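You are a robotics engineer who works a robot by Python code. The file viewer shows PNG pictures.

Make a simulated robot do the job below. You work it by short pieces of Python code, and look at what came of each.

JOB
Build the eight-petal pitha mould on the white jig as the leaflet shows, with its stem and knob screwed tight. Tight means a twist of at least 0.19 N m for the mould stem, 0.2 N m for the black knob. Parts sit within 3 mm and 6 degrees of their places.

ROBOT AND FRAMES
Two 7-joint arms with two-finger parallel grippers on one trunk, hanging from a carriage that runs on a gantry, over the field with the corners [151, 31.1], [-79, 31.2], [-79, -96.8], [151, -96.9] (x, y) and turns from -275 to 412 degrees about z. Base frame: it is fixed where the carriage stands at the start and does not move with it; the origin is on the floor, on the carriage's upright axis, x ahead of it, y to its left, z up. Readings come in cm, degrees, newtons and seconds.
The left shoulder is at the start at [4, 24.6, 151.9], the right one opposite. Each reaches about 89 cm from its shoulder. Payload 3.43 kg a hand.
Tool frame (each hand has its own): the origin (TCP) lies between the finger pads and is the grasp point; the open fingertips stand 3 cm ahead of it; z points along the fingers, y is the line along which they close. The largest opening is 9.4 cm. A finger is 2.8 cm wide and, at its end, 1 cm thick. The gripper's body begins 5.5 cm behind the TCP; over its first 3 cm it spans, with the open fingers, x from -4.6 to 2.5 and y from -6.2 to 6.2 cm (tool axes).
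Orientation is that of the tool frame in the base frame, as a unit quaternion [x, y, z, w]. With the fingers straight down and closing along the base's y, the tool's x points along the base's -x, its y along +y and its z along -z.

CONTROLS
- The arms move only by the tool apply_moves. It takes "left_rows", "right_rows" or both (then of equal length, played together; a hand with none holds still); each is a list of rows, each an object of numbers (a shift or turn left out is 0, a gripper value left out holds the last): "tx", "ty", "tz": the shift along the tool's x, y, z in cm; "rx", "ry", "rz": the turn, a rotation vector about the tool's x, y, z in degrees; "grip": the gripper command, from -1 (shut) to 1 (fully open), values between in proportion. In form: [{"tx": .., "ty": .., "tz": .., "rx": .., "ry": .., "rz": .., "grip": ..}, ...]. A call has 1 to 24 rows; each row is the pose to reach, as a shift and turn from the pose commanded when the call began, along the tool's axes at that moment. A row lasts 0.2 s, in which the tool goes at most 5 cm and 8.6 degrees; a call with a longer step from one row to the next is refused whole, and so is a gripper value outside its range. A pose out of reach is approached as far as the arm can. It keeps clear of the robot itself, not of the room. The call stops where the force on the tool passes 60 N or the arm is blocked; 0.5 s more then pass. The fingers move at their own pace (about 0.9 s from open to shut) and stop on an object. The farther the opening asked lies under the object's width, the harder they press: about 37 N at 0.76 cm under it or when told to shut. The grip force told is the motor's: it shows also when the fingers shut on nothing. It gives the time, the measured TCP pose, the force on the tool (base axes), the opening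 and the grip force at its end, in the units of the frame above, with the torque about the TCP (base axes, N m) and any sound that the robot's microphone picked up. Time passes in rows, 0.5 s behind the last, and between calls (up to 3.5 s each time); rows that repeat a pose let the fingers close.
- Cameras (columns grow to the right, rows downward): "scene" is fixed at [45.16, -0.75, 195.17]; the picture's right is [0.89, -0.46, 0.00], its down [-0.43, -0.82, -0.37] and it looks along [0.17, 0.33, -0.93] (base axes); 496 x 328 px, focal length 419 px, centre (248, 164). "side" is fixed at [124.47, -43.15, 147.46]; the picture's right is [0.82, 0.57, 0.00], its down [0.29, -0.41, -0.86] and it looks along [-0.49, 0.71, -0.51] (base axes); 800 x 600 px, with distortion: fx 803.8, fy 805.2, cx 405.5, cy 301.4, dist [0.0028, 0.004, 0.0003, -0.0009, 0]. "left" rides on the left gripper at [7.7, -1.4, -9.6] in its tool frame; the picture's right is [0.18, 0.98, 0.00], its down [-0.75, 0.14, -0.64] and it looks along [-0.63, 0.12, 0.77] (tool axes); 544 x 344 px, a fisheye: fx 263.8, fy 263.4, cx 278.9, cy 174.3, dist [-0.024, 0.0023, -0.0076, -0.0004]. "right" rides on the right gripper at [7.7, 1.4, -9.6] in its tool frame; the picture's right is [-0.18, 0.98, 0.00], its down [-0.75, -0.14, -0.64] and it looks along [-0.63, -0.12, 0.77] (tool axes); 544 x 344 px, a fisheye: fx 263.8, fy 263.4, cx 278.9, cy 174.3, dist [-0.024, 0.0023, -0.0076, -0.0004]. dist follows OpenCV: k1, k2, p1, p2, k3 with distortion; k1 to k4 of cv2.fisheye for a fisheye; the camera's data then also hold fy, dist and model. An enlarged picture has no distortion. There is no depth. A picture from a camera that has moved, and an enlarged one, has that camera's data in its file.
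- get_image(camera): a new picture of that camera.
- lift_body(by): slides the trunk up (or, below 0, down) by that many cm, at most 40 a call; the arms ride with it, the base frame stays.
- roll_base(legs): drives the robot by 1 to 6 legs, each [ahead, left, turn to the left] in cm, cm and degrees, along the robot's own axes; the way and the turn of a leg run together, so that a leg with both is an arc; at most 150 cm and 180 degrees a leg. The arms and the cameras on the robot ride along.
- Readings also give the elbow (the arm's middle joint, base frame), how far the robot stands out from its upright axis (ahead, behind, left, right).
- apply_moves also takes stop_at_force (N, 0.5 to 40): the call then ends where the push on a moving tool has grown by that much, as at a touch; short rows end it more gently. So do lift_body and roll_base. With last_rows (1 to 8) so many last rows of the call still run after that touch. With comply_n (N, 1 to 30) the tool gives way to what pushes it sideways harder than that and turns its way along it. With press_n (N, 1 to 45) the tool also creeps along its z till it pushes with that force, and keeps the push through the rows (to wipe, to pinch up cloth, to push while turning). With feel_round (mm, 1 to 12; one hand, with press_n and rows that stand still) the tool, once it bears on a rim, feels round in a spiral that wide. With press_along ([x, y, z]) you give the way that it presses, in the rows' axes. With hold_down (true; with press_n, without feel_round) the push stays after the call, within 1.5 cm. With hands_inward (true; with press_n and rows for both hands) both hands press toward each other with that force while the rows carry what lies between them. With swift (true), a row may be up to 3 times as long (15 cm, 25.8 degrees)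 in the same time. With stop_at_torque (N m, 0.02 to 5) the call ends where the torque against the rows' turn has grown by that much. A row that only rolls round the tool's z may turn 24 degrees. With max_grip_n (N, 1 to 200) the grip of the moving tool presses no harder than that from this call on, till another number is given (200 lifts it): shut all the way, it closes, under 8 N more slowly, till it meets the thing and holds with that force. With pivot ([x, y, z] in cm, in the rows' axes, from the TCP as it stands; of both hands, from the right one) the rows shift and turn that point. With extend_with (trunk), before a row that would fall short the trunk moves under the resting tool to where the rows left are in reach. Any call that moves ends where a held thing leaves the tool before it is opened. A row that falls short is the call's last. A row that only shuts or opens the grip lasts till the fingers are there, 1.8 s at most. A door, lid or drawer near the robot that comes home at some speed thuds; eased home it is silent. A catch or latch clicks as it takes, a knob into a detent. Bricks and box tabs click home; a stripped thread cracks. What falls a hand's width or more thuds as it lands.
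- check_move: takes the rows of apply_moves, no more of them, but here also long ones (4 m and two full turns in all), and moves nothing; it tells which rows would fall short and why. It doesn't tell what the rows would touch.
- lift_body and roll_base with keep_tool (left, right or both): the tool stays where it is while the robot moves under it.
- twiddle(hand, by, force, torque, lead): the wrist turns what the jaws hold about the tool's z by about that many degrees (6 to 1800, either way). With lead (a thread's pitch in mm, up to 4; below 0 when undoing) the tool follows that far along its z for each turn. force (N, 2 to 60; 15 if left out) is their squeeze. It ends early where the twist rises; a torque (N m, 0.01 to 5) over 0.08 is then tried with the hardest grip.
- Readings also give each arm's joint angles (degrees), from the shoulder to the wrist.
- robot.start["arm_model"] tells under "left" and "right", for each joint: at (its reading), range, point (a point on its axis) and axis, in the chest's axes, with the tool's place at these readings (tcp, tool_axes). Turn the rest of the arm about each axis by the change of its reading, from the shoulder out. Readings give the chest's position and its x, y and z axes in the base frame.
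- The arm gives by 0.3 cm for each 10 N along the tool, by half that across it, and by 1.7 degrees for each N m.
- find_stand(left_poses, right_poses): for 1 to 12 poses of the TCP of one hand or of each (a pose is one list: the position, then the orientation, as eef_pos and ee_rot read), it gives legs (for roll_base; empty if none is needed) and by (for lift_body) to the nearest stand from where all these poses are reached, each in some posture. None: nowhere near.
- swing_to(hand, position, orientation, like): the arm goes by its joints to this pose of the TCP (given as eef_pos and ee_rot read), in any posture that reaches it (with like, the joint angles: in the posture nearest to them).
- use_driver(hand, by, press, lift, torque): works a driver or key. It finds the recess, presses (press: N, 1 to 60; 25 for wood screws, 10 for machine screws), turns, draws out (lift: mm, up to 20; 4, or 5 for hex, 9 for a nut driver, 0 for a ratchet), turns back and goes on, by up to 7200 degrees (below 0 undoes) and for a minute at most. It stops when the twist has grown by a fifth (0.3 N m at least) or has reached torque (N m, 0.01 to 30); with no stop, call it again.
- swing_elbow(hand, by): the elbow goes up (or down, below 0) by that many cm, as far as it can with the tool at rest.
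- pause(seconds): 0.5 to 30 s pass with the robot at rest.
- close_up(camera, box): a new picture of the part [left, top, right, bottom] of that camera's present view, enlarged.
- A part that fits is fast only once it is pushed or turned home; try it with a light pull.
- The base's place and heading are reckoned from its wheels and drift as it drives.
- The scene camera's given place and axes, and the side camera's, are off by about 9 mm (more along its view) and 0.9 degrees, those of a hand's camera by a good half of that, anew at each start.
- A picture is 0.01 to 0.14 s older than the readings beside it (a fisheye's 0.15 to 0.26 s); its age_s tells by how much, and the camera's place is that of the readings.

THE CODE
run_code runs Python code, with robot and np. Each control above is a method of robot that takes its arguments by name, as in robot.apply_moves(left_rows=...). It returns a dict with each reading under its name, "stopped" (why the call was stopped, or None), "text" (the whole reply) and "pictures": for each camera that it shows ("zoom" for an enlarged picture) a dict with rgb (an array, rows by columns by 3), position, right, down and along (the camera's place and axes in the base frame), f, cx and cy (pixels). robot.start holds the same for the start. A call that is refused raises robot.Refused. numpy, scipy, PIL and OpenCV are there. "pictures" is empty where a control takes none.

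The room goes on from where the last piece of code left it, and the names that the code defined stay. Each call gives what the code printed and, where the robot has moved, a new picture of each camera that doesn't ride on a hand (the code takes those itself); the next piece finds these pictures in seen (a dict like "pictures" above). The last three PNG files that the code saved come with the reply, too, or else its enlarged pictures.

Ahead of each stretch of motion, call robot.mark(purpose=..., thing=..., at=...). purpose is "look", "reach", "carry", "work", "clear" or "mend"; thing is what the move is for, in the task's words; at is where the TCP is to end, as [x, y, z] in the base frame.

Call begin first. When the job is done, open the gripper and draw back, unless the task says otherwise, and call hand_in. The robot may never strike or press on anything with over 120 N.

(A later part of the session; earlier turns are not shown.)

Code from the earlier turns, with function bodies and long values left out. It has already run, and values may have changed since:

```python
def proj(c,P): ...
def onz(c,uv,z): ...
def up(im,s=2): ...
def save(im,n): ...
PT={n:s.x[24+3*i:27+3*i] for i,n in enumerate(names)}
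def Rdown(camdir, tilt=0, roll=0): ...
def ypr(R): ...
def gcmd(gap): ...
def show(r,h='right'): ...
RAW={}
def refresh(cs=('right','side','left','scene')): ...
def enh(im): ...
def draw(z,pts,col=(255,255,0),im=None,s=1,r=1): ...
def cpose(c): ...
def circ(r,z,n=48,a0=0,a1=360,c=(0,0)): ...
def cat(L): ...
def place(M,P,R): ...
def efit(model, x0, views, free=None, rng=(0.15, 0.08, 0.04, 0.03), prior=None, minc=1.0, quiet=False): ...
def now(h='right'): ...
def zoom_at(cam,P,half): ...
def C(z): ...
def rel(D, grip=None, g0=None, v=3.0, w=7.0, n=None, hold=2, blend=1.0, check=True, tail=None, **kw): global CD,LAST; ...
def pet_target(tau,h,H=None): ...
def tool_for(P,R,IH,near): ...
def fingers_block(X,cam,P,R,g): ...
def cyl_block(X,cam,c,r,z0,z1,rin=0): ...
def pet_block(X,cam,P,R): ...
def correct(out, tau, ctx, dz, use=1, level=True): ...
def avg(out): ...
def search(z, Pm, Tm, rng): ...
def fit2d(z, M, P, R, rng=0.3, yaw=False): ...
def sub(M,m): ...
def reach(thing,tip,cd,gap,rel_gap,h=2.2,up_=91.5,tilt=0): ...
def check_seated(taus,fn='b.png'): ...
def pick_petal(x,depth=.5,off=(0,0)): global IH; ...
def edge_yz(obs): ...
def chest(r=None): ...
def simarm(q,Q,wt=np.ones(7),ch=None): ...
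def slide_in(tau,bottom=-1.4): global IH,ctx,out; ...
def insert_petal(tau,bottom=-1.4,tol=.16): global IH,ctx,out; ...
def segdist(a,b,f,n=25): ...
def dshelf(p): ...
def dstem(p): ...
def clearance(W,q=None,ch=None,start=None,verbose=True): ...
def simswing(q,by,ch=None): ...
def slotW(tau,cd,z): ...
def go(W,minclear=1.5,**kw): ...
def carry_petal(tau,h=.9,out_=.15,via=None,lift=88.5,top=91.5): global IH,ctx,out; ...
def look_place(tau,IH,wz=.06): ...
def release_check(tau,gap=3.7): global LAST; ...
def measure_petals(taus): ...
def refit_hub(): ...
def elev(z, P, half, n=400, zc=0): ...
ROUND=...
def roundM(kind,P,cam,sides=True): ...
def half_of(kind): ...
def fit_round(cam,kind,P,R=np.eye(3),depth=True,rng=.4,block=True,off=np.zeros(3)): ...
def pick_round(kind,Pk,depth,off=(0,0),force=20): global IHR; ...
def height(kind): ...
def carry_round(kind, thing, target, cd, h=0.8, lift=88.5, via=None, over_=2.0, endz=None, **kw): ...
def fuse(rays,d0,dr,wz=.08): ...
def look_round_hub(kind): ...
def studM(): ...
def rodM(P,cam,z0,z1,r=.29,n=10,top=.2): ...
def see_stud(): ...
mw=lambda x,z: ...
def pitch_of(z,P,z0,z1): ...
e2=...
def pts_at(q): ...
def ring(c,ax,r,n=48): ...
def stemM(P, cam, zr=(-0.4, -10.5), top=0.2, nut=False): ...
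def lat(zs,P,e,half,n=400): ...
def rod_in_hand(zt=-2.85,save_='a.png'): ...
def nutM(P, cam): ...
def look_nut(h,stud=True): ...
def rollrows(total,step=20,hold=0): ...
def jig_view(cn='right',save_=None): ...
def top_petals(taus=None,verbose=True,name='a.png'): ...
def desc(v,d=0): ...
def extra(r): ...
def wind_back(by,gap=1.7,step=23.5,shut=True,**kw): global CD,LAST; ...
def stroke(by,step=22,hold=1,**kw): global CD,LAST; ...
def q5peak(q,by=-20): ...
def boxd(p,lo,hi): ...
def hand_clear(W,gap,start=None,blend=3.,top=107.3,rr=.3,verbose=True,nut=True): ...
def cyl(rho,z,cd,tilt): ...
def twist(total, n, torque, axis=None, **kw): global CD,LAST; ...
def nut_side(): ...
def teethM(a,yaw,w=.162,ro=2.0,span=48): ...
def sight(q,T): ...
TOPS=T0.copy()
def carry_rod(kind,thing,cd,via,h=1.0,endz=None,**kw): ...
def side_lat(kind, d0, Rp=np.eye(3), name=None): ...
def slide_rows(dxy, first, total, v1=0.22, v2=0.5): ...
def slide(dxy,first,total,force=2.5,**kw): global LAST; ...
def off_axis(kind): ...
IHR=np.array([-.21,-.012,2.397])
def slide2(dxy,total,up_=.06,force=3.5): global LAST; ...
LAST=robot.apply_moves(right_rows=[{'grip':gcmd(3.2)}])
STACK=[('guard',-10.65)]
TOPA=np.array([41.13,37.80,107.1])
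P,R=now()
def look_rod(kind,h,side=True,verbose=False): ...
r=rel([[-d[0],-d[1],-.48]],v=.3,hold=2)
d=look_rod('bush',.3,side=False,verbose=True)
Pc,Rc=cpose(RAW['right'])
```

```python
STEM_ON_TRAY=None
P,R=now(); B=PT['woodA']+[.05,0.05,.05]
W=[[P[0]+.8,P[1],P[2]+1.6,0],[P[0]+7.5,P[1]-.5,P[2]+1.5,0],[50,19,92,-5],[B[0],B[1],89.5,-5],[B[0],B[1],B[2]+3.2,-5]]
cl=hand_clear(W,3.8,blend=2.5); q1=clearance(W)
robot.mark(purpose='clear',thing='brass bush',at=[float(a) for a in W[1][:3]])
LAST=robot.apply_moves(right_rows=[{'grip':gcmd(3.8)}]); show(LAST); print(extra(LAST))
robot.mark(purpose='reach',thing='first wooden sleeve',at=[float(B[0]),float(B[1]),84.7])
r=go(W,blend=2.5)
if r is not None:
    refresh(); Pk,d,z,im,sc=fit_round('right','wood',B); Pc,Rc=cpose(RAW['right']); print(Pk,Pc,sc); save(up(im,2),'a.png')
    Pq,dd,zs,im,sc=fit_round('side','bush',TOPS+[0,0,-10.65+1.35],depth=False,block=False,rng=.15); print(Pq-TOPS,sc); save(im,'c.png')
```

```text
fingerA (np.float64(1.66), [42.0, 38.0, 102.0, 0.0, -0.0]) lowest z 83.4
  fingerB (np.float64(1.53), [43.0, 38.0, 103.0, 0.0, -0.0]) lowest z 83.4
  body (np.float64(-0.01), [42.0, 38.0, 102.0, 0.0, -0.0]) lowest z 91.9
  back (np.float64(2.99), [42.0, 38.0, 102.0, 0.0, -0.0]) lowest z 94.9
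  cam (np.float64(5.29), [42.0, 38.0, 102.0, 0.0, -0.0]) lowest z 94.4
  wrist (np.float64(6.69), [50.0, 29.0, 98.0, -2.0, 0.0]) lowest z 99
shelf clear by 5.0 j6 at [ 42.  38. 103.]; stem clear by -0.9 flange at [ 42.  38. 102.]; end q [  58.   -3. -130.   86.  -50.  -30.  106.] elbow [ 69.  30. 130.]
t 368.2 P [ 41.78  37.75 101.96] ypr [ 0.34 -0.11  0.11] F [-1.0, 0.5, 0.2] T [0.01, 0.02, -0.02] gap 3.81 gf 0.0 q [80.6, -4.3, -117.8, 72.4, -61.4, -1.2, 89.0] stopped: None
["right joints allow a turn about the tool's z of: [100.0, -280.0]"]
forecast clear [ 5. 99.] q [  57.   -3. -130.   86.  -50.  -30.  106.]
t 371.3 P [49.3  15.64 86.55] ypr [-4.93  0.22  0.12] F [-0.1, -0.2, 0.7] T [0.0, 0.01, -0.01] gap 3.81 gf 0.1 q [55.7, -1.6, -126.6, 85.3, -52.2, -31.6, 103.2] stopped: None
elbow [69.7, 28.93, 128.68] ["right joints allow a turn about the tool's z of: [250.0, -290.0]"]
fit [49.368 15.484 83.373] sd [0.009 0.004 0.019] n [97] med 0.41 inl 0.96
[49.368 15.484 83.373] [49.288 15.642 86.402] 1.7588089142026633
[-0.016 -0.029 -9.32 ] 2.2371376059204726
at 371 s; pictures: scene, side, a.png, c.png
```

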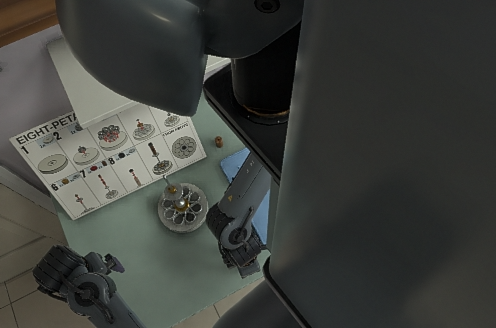

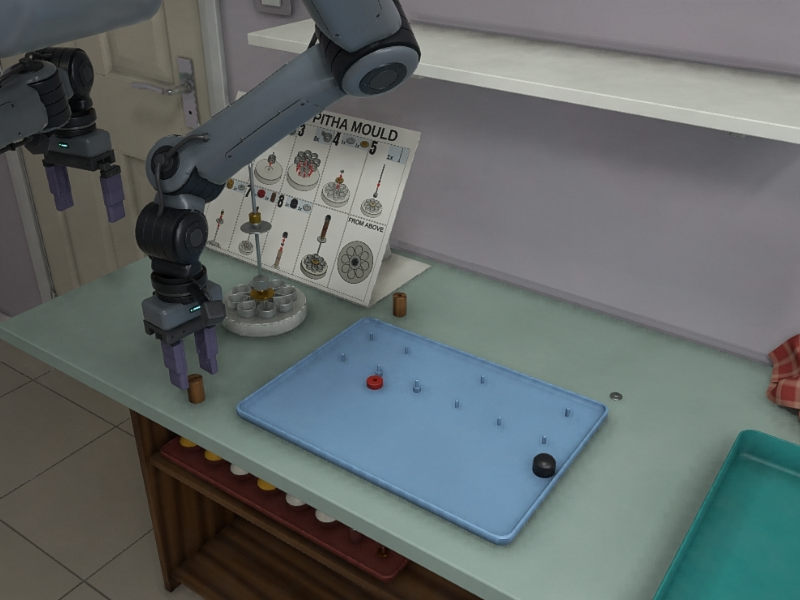

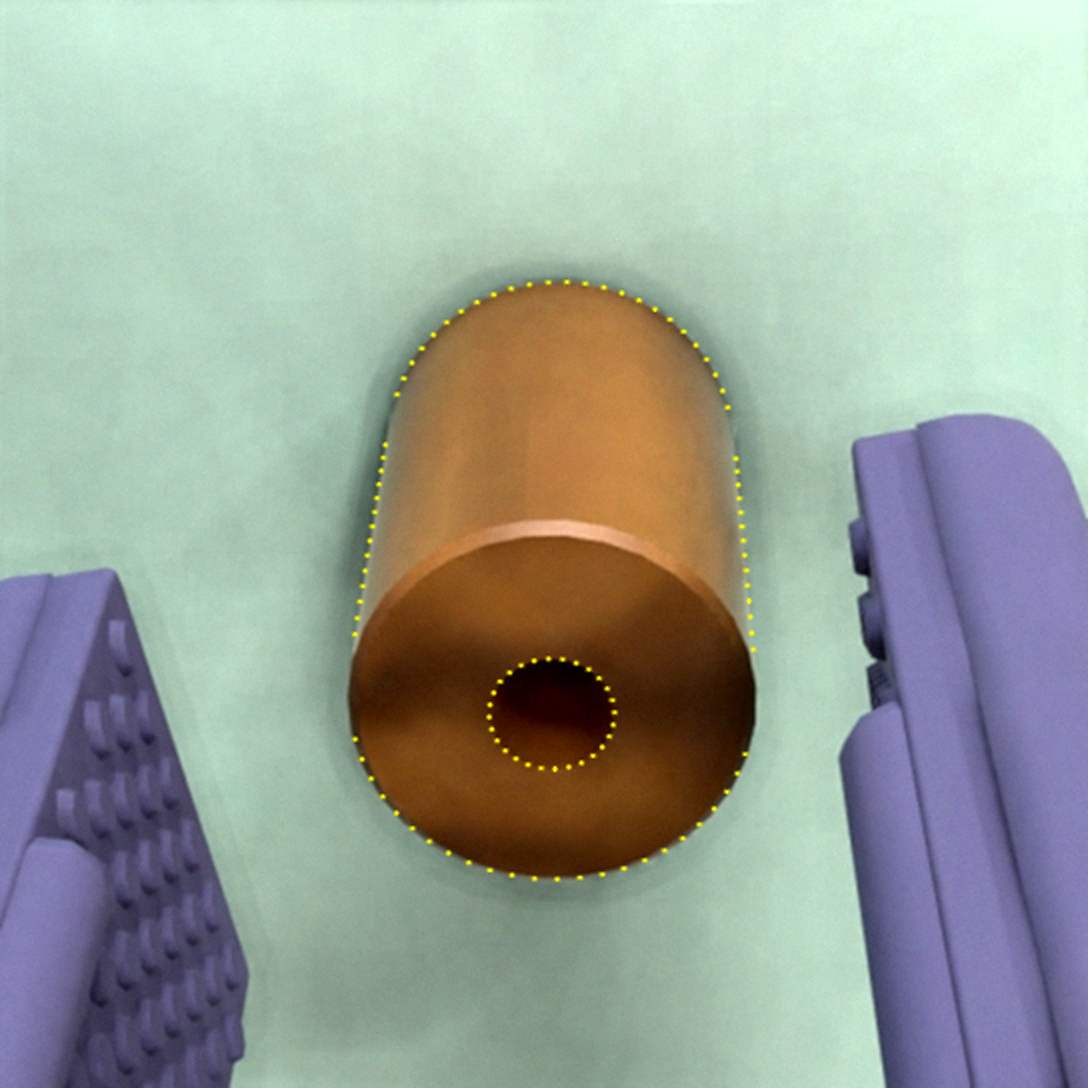

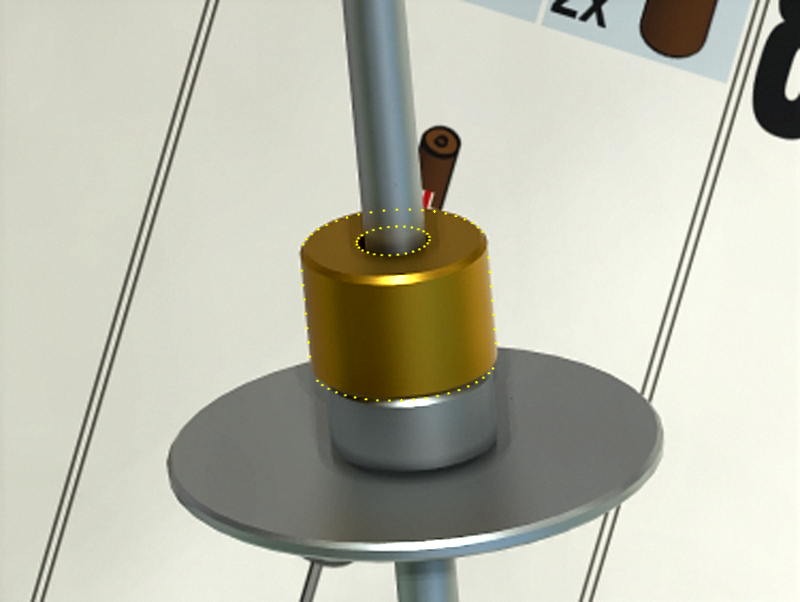

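```python
STACK=[('guard',-10.65),('bush',-9.32)]
pick_round('wood',Pk,1.5,force=20)
STEM_ON_TRAY=False; TOPA=np.array([41.13,37.92,107.05])
P,R=now()
if 2.0<LAST['right_finger_gap']<2.4 and abs(IHR[2]-1.5)<.35:
    r=carry_rod('wood','first wooden sleeve',0,[[P[0],P[1]+.5,89,-5],[47,30.5,113.8,0]],h=.6,endz=102.8,minclear=1.5)
    TOPA=np.array([41.08,37.78,107.1])
    if r is not None: d=look_rod('wood',.6,verbose=True)
```

```text
t 373.8 P [49.37 15.5  84.87] ypr [-4.81  0.23  0.01] F [0.9, 0.5, 0.0] T [0.0, -0.01, 0.01] gap 2.21 gf 17.6 q [53.2, -1.2, -126.2, 82.3, -50.7, -32.2, 99.8] stopped: None
["right joints allow a turn about the tool's z of: [250.0, -290.0]"]
fit [49.596 15.638 83.355] sd [0.01  0.005 0.019] n [78] med 0.33 inl 0.99
in hand [0.03  0.012 1.487] score 1.68
to [ 41.1    37.932 112.637]
shelf clear by 3.1 body at [ 41.  38. 113.]; stem clear by 9.1 body at [ 48.  25. 104.]; end q [  86.   -0. -103.   80.  -76.   -1.   91.] elbow [ 69.  36. 146.]
sight 16.6
forecast clear [3.1 9.1] q [  86.   -0. -103.   80.  -76.   -1.   91.]
t 377.3 P [ 41.04  37.89 112.65] ypr [ 0.11 -0.11 -0.11] F [-0.6, 0.1, 0.0] T [0.0, -0.01, -0.02] gap 2.21 gf 17.7 q [93.4, -2.5, -112.7, 82.6, -67.6, 6.2, 96.2] stopped: None
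elbow [67.67, 35.74, 149.82] ["right joints allow a turn about the tool's z of: [80.0, -290.0]"]
fit [ 41.171  37.829 106.989] sd [0.008 0.003 0.036] n [140] med 0.48 inl 0.96
side lateral 0.052 (np.float64(0.01), np.float64(0.01)) hand [-0.039  0.099  0.554] hand->side lateral 0.044 => hole from rod top [-0.031  0.1  ] rod seen at [ 41.171  37.829 106.989] in hand [0.018 0.015 1.487]
at 377 s; pictures: scene, side, c.png, a.png
```

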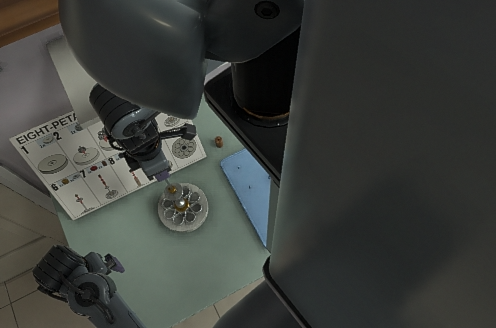

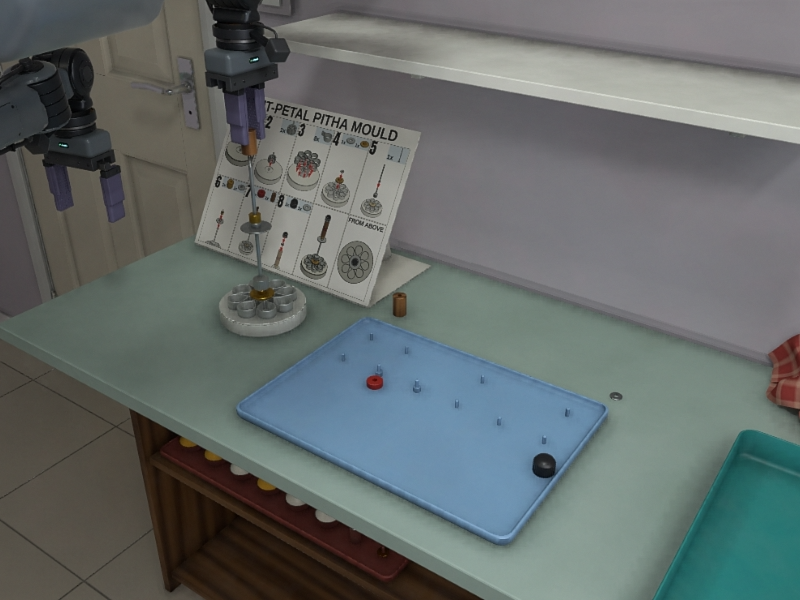

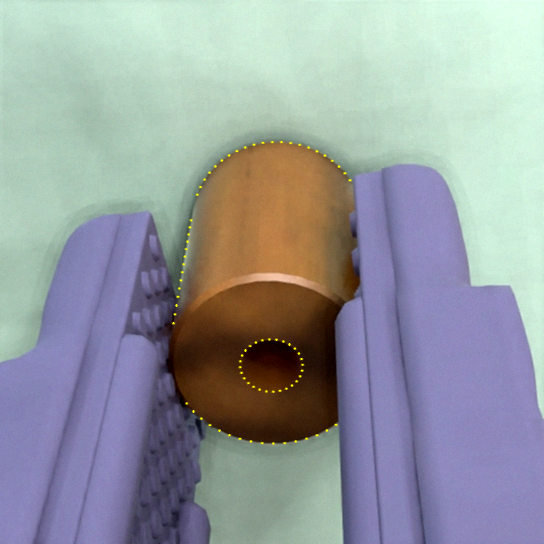

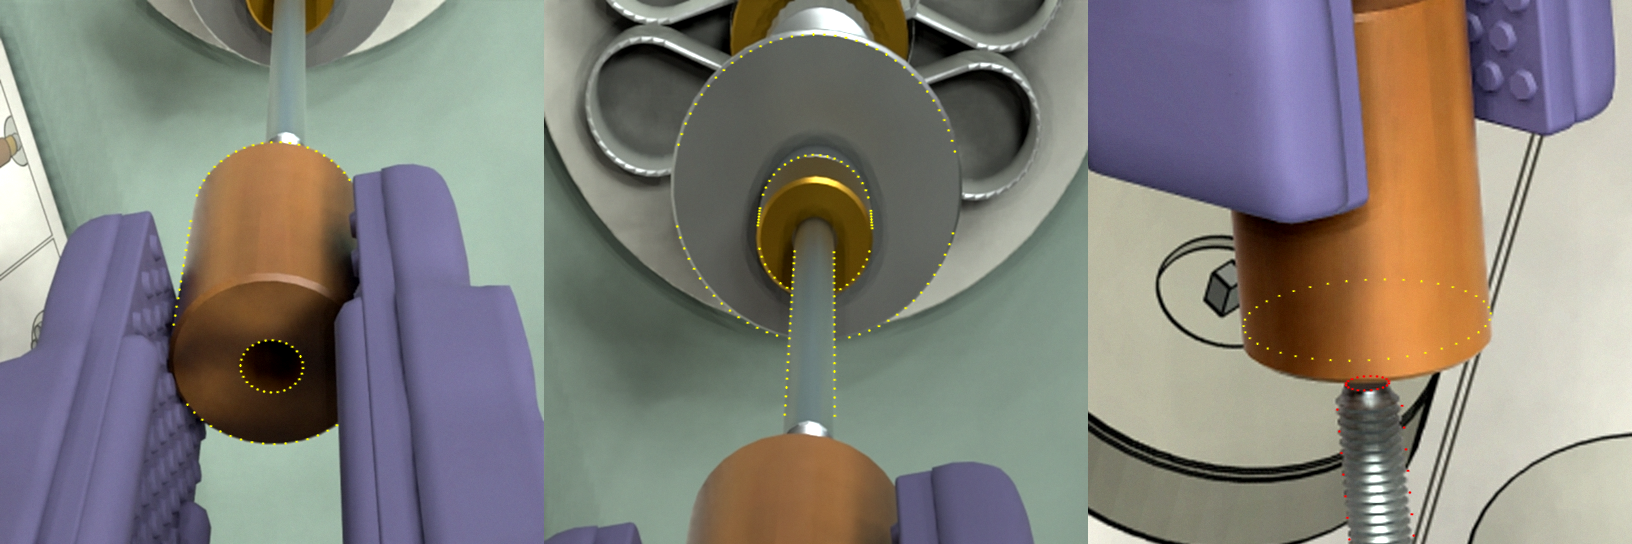

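```python
mv=slide([.03,-.12],.8,9.5,force=3.)
refresh(('right','side')); Pc,Rc=cpose(RAW['right'])
save(enh(zoom_at('side',Pc-(0,0,4),4.5)['rgb']),'a.png')
```

```text
t 379.7 P [ 40.89  37.58 110.54] ypr [ 0.11 -0.11 -0.11] F [-0.7, 0.0, 0.6] T [0.01, 0.01, 0.04] gap 2.21 gf 17.6 q [91.2, -3.2, -113.8, 81.1, -66.5, 4.7, 95.6] stopped: stopped in row 10 (right hand): the force on the tool changed by as much as was asked; the commanded pose now lies on the row's line, as far along as the tool got
moved [-0.155 -0.26  -2.04 ] [66.93, 35.48, 148.57] [54.69, -5.31, 149.05]
at 380 s; pictures: scene, side, a.png
```

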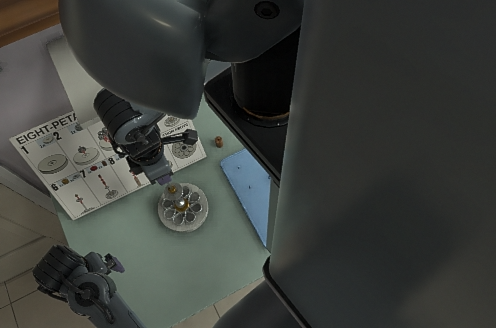

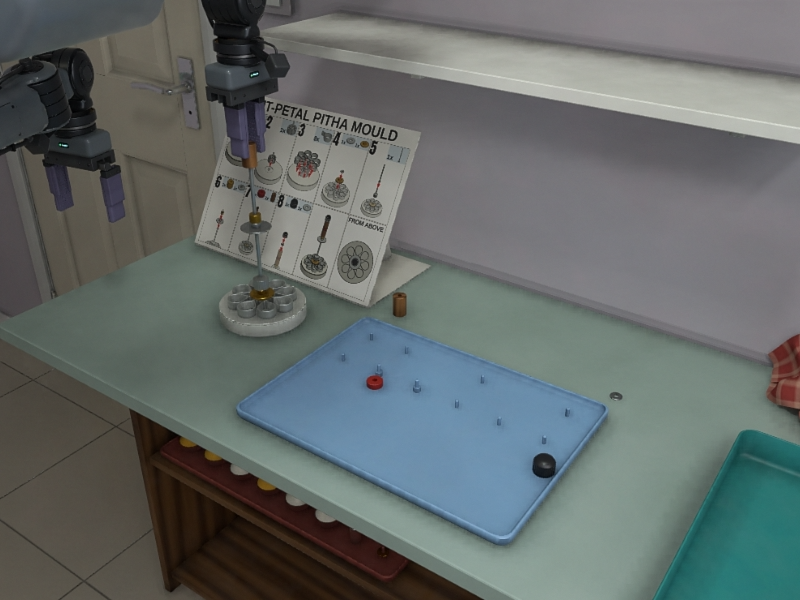

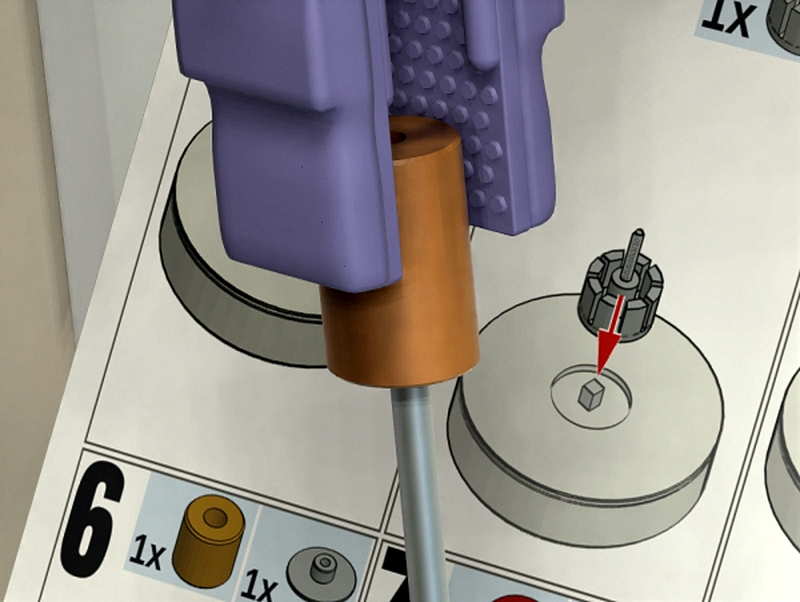

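```python
d=look_rod('wood',-1.65,verbose=True)
```

```text
fit [ 41.138  37.702 107.277] sd [0.008 0.003 0.029] n [120] med 0.3 inl 0.97
side lateral -0.066 (np.float64(0.07), np.float64(0.04)) hand [-0.175  0.004 -1.744] hand->side lateral -0.119 => hole from rod top [-0.119  0.007] rod seen at [ 41.138  37.702 107.277] in hand [0.01  0.009 1.487]
at 380 s; pictures: a.png
```

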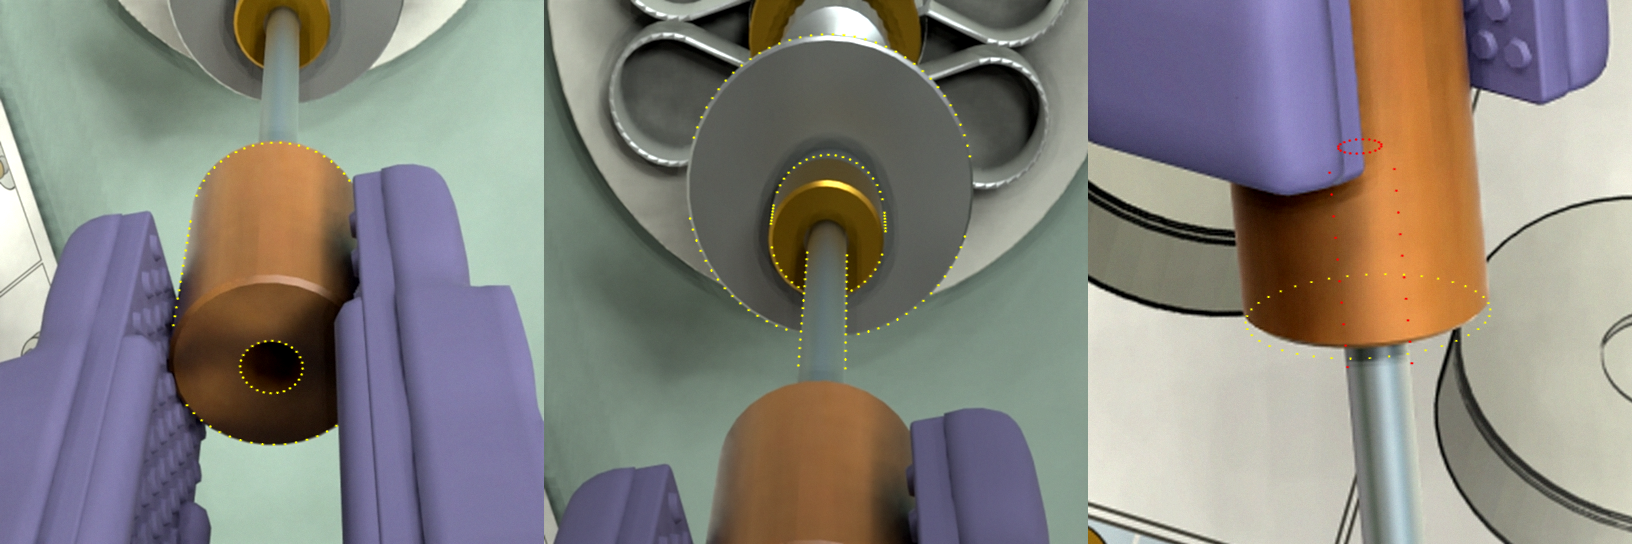

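```python
mv=slide2([0.09,0.0],7.5,up_=.04)
refresh(('right','side')); Pc,Rc=cpose(RAW['right'])
save(enh(zoom_at('side',Pc-(0,0,4),4.5)['rgb']),'a.png')
```

```text
t 381.2 P [ 41.05  37.81 110.48] ypr [ 0.11 -0.11 -0.11] F [-1.1, -0.1, 0.4] T [-0.07, 0.0, -0.01] gap 2.21 gf 17.5 q [91.2, -2.9, -113.7, 81.3, -66.6, 4.6, 95.5] stopped: stopped in row 5 (right hand): the force on the tool changed by as much as was asked; the commanded pose now lies on the row's line, as far along as the tool got
moved [0.18  0.154 0.012]
at 381 s; pictures: scene, side, a.png
```

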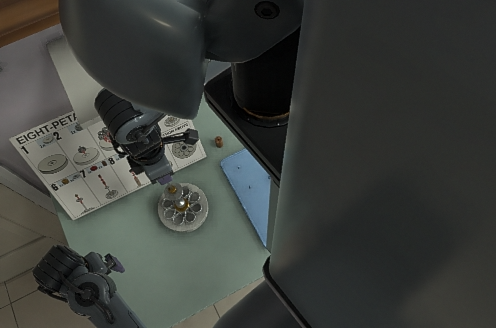

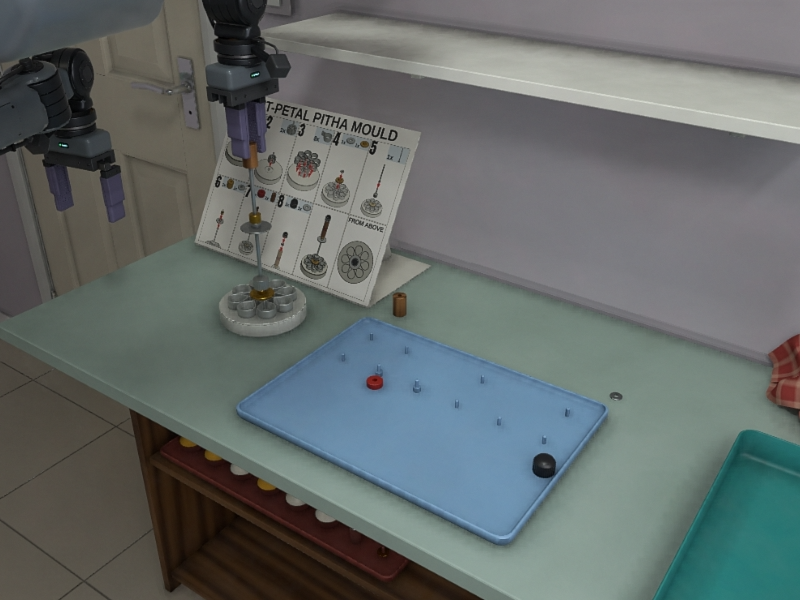

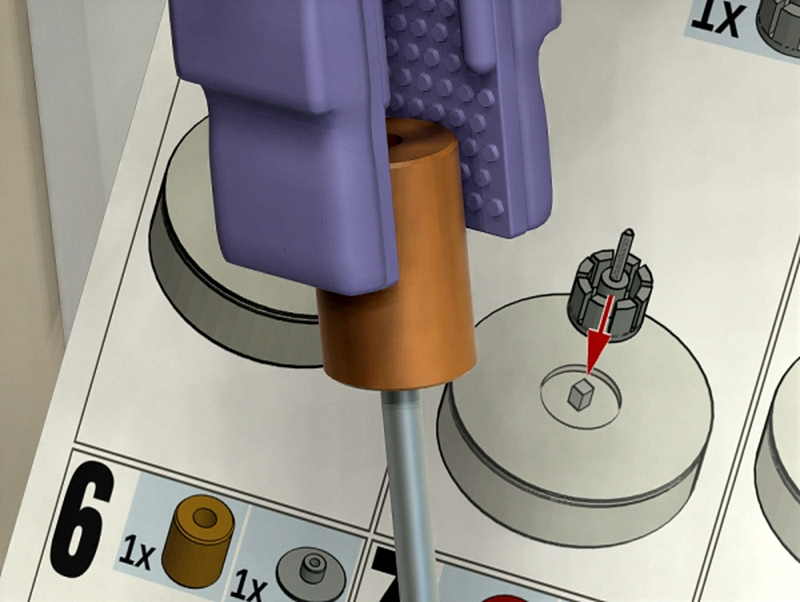

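```python
d=look_rod('wood',-1.65,verbose=True)
# rod just under the sleeve against the sleeve itself, side view
def rod_vs_part(kind,hb):
    B=TOPS+[0,0,hb]; zs=zoom_at('side',B,2.); c=C(zs); dd=(B-c['position'])*[1,1,0]; dd/=np.linalg.norm(dd); e=np.cross(dd,[0,0,1]); r_=ROUND[kind][-1][0]; o=[]
    for zz in(-.8,-1.0,-1.2):
        t,g=lat(zs,B+[0,0,zz],e,.5); o.append((round(t[g[:130].argmax()],3),round(t[270+g[270:].argmax()],3)))
    print('rod edges',o)
    for zz in(.25,.5):
        t,g=lat(zs,B+[0,0,zz],e,r_+.25,800); print('part edges',round(t[g[:140].argmax()],3),round(t[660+g[660:].argmax()],3))
rod_vs_part('wood',-1.62)
Pc,Rc=cpose(RAW['right']); save(up(enh(zoom_at('right',Pc+Rc@[0,0,5.6],1.6)['rgb']),2),'b.png')
```

```text
fit [ 41.053  37.832 106.87 ] sd [0.01  0.004 0.038] n [123] med 0.55 inl 0.94
side lateral 0.022 (np.float64(-0.04), np.float64(-0.05)) hand [ 0.103 -0.009 -1.295] hand->side lateral 0.065 => hole from rod top [ 0.057 -0.012] rod seen at [ 41.053  37.832 106.87 ] in hand [0.01  0.009 1.487]
rod edges [(np.float64(-0.31), np.float64(0.5)), (np.float64(-0.31), np.float64(0.47)), (np.float64(-0.307), np.float64(0.462))]
part edges -1.101 1.16
part edges -1.105 1.153
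at 381 s; pictures: a.png, b.png
```

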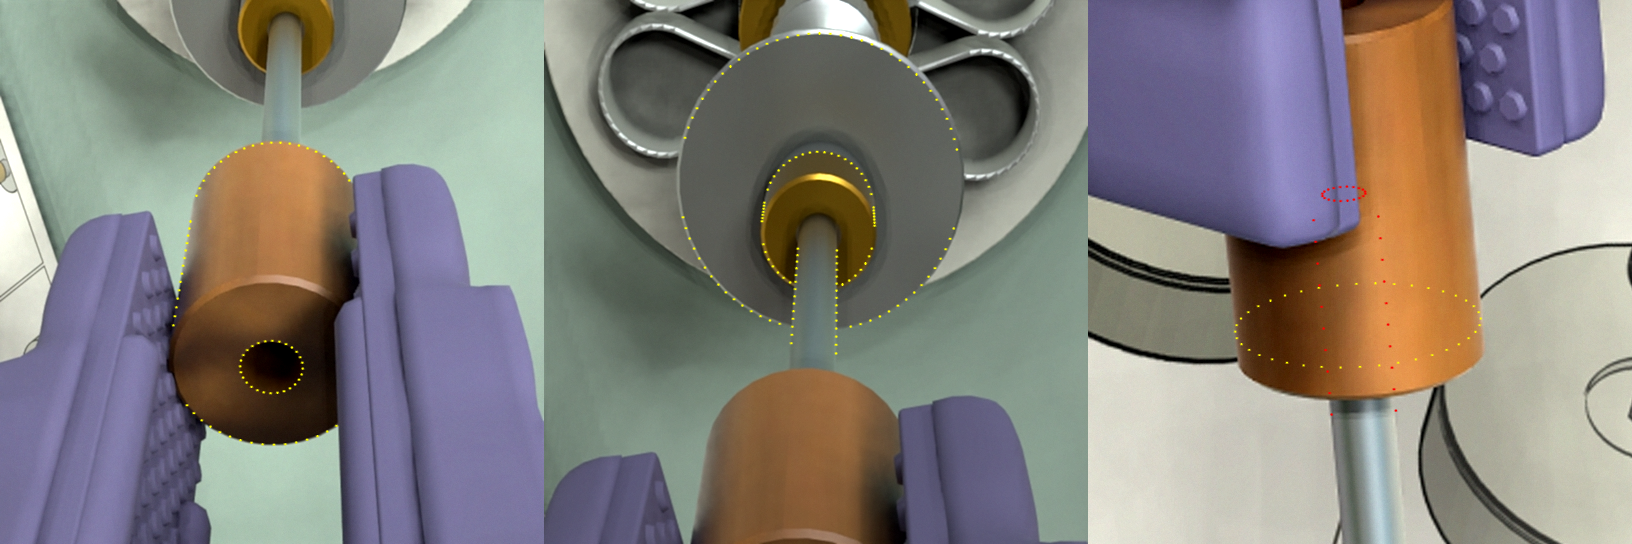

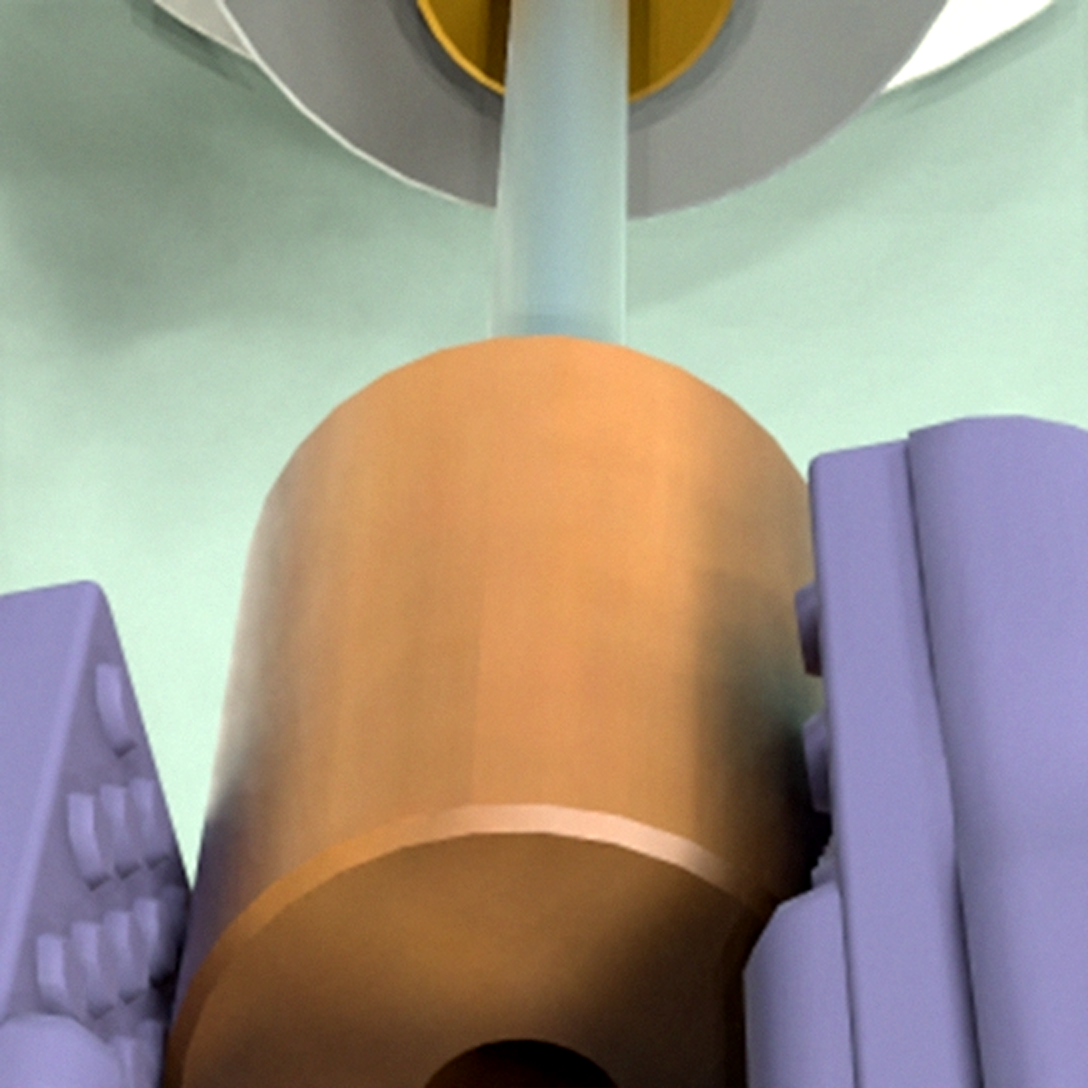

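```python
mv=slide2([-0.015,-0.04],7.5,up_=.06,force=4.)
refresh(('right','side')); Pc,Rc=cpose(RAW['right'])
save(enh(zoom_at('side',Pc-(0,0,4),4.5)['rgb']),'a.png')
if mv[2]>-1: rod_vs_part('wood',-1.62); save(up(enh(zoom_at('right',Pc+Rc@[0,0,5.6],1.6)['rgb']),2),'b.png')
```

```text
t 382.8 P [ 40.93  37.57 110.66] ypr [ 0.11 -0.11 -0.11] F [0.4, -0.3, 0.8] T [-0.02, -0.01, 0.0] gap 2.21 gf 17.2 q [91.1, -3.0, -113.6, 81.3, -66.7, 4.5, 95.6] stopped: stopped in row 5 (right hand): the force on the tool changed by as much as was asked; the commanded pose now lies on the row's line, as far along as the tool got
moved [-0.046 -0.218 -0.003]
rod edges [(np.float64(-0.31), np.float64(0.5)), (np.float64(-0.31), np.float64(0.47)), (np.float64(-0.307), np.float64(0.462))]
part edges -1.202 1.066
part edges -1.209 1.126
at 383 s; pictures: scene, side, a.png, b.png
```

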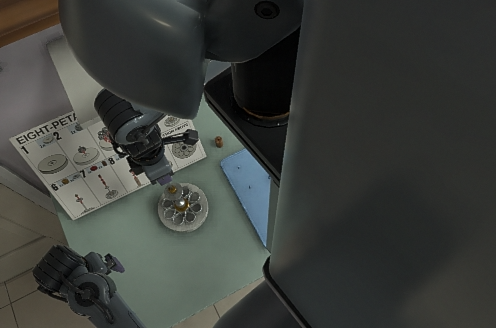

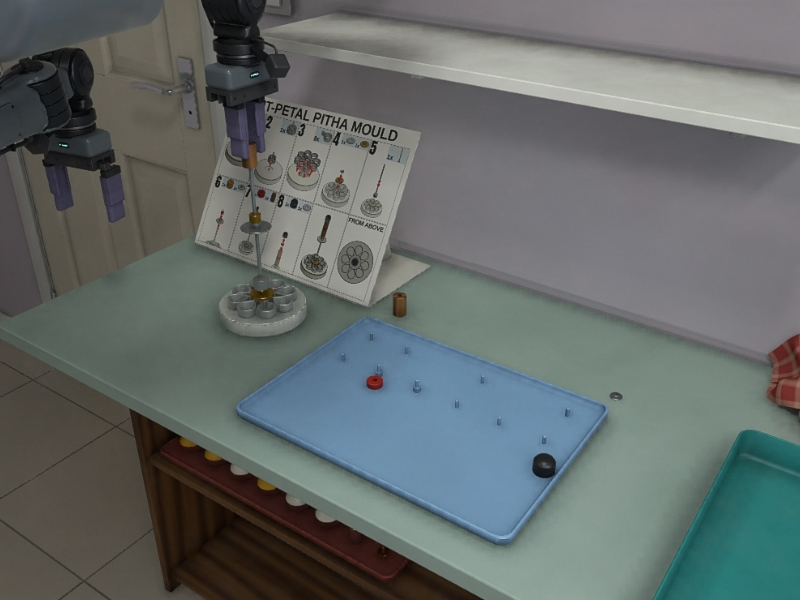

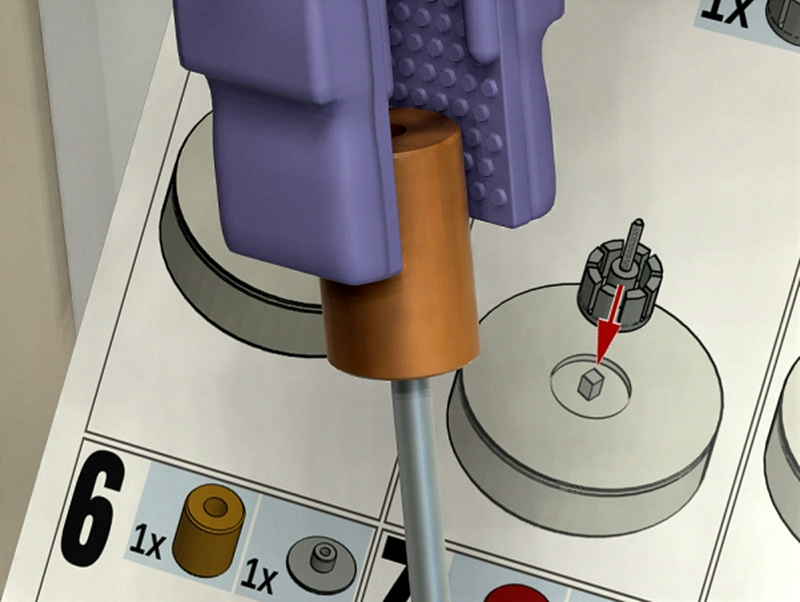

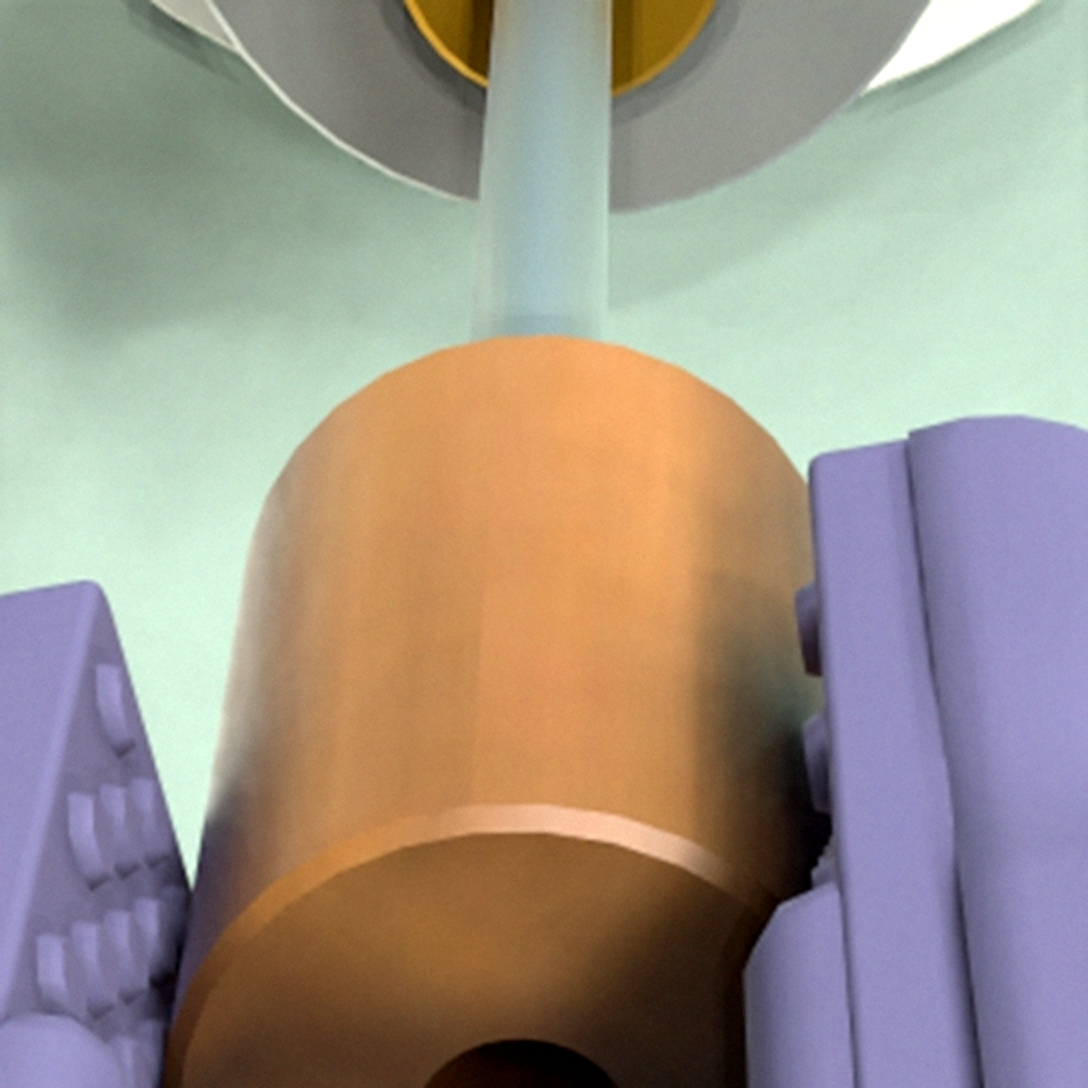

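```python
mv=slide2([0.035,0.018],7.5,up_=.05,force=9.)
refresh(('right','side')); Pc,Rc=cpose(RAW['right'])
save(enh(zoom_at('side',Pc-(0,0,4),4.5)['rgb']),'a.png')
if mv[2]>-1: rod_vs_part('wood',-1.62); save(up(enh(zoom_at('right',Pc+Rc@[0,0,5.6],1.6)['rgb']),2),'b.png')
```

```text
t 387.0 P [ 41.07  37.6  103.22] ypr [ 0.11 -0.11  0.  ] F [-0.5, -0.7, -0.4] T [0.03, 0.01, 0.04] gap 2.21 gf 17.8 q [83.0, -5.5, -118.2, 73.0, -61.6, 0.9, 91.1] stopped: None
moved [ 0.037  0.03  -7.466]
at 387 s; pictures: scene, side, a.png
```

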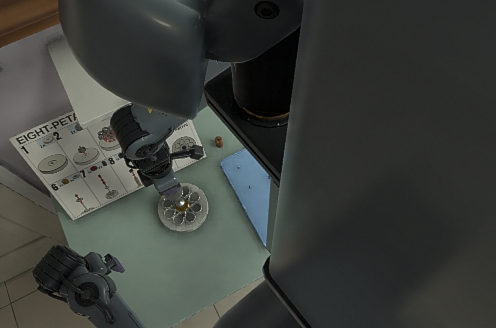

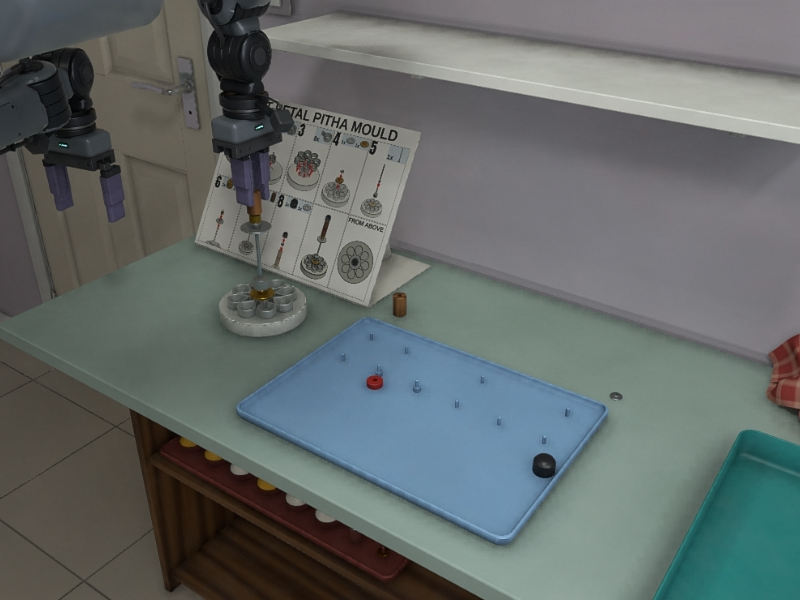

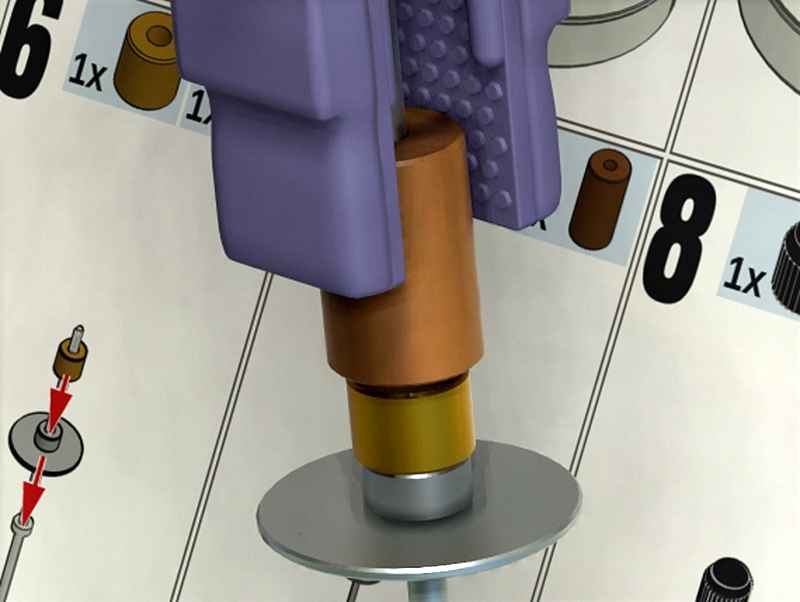

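```python
STEM_ON_TRAY=None
P,R=now(); B=PT['red']+[.05,0.0,.1]
W=[[P[0]+.8,P[1],P[2]+1.2,0],[P[0]+8,P[1]-.5,P[2]+1.,-3],[66,31.5,90,-63],[B[0],B[1],87.5,-68],[B[0],B[1],B[2]+3.8,-68]]
cl=hand_clear(W,3.8,blend=2.5); q1=clearance(W)
robot.mark(purpose='clear',thing='first wooden sleeve',at=[float(a) for a in W[1][:3]])
LAST=robot.apply_moves(right_rows=[{'grip':gcmd(3.8)}]); show(LAST); print(extra(LAST))
robot.mark(purpose='reach',thing='red ring',at=[float(B[0]),float(B[1]),83.6])
r=go(W,blend=2.5)
if r is not None:
    refresh(); Pk,d,z,im,sc=fit_round('right','red',B); Pc,Rc=cpose(RAW['right']); print(Pk,Pc,sc); save(up(im,2),'a.png'); save(enh(zoom_at('right',B,4)['rgb']),'b.png')
    Pq,dd,zs,im,sc=fit_round('side','wood',TOPS+[0,0,-9.32+3.5],depth=False,block=False,rng=.15); print(Pq-TOPS,sc); save(im,'c.png')
```

```text
fingerA (np.float64(1.66), [41.0, 38.0, 103.0, 0.0, -0.0]) lowest z 82.1
  fingerB (np.float64(1.49), [43.0, 38.0, 104.0, -0.0, -0.0]) lowest z 82.1
  body (np.float64(1.07), [41.0, 38.0, 103.0, 0.0, -0.0]) lowest z 90.6
  back (np.float64(4.07), [41.0, 38.0, 103.0, 0.0, -0.0]) lowest z 93.6
  cam (np.float64(5.29), [41.0, 38.0, 103.0, 0.0, -0.0]) lowest z 93.1
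  wrist (np.float64(9.57), [41.0, 38.0, 103.0, 0.0, -0.0]) lowest z 99
shelf clear by 5.0 j6 at [ 41.  38. 103.]; stem clear by 0.1 flange at [ 41.  38. 103.]; end q [  60.   31. -122.   86.  -40.  -23.  131.] elbow [ 88.  31. 132.]
t 387.8 P [ 41.09  37.61 103.21] ypr [ 0.11 -0.11  0.  ] F [0.1, -0.9, 0.4] T [0.01, 0.01, -0.01] gap 3.82 gf 0.0 q [83.0, -5.5, -118.2, 73.0, -61.6, 0.9, 91.1] stopped: None
["right joints allow a turn about the tool's z of: [90.0, -280.0]"]
forecast clear [ 5. 99.] q [  60.   31. -122.   86.  -40.  -23.  131.]
t 391.5 P [68.05 31.76 85.08] ypr [-68.14   0.09   0.06] F [0.7, -0.6, 0.4] T [0.02, -0.04, 0.04] gap 3.82 gf 0.0 q [60.4, 31.0, -122.2, 87.1, -40.7, -22.8, 132.0] stopped: None
elbow [88.3, 31.32, 132.39] ["right joints allow a turn about the tool's z of: [220.0, -320.0]"]
fit [68.191 31.879 81.307] sd [0.002 0.009 0.018] n [89] med 0.39 inl 0.88
[68.191 31.879 81.307] [68.164 31.853 85.063] 2.3128448972997
[-0.003 -0.01  -5.831] 2.6972529198155324
at 392 s; pictures: scene, side, a.png, b.png, c.png
```

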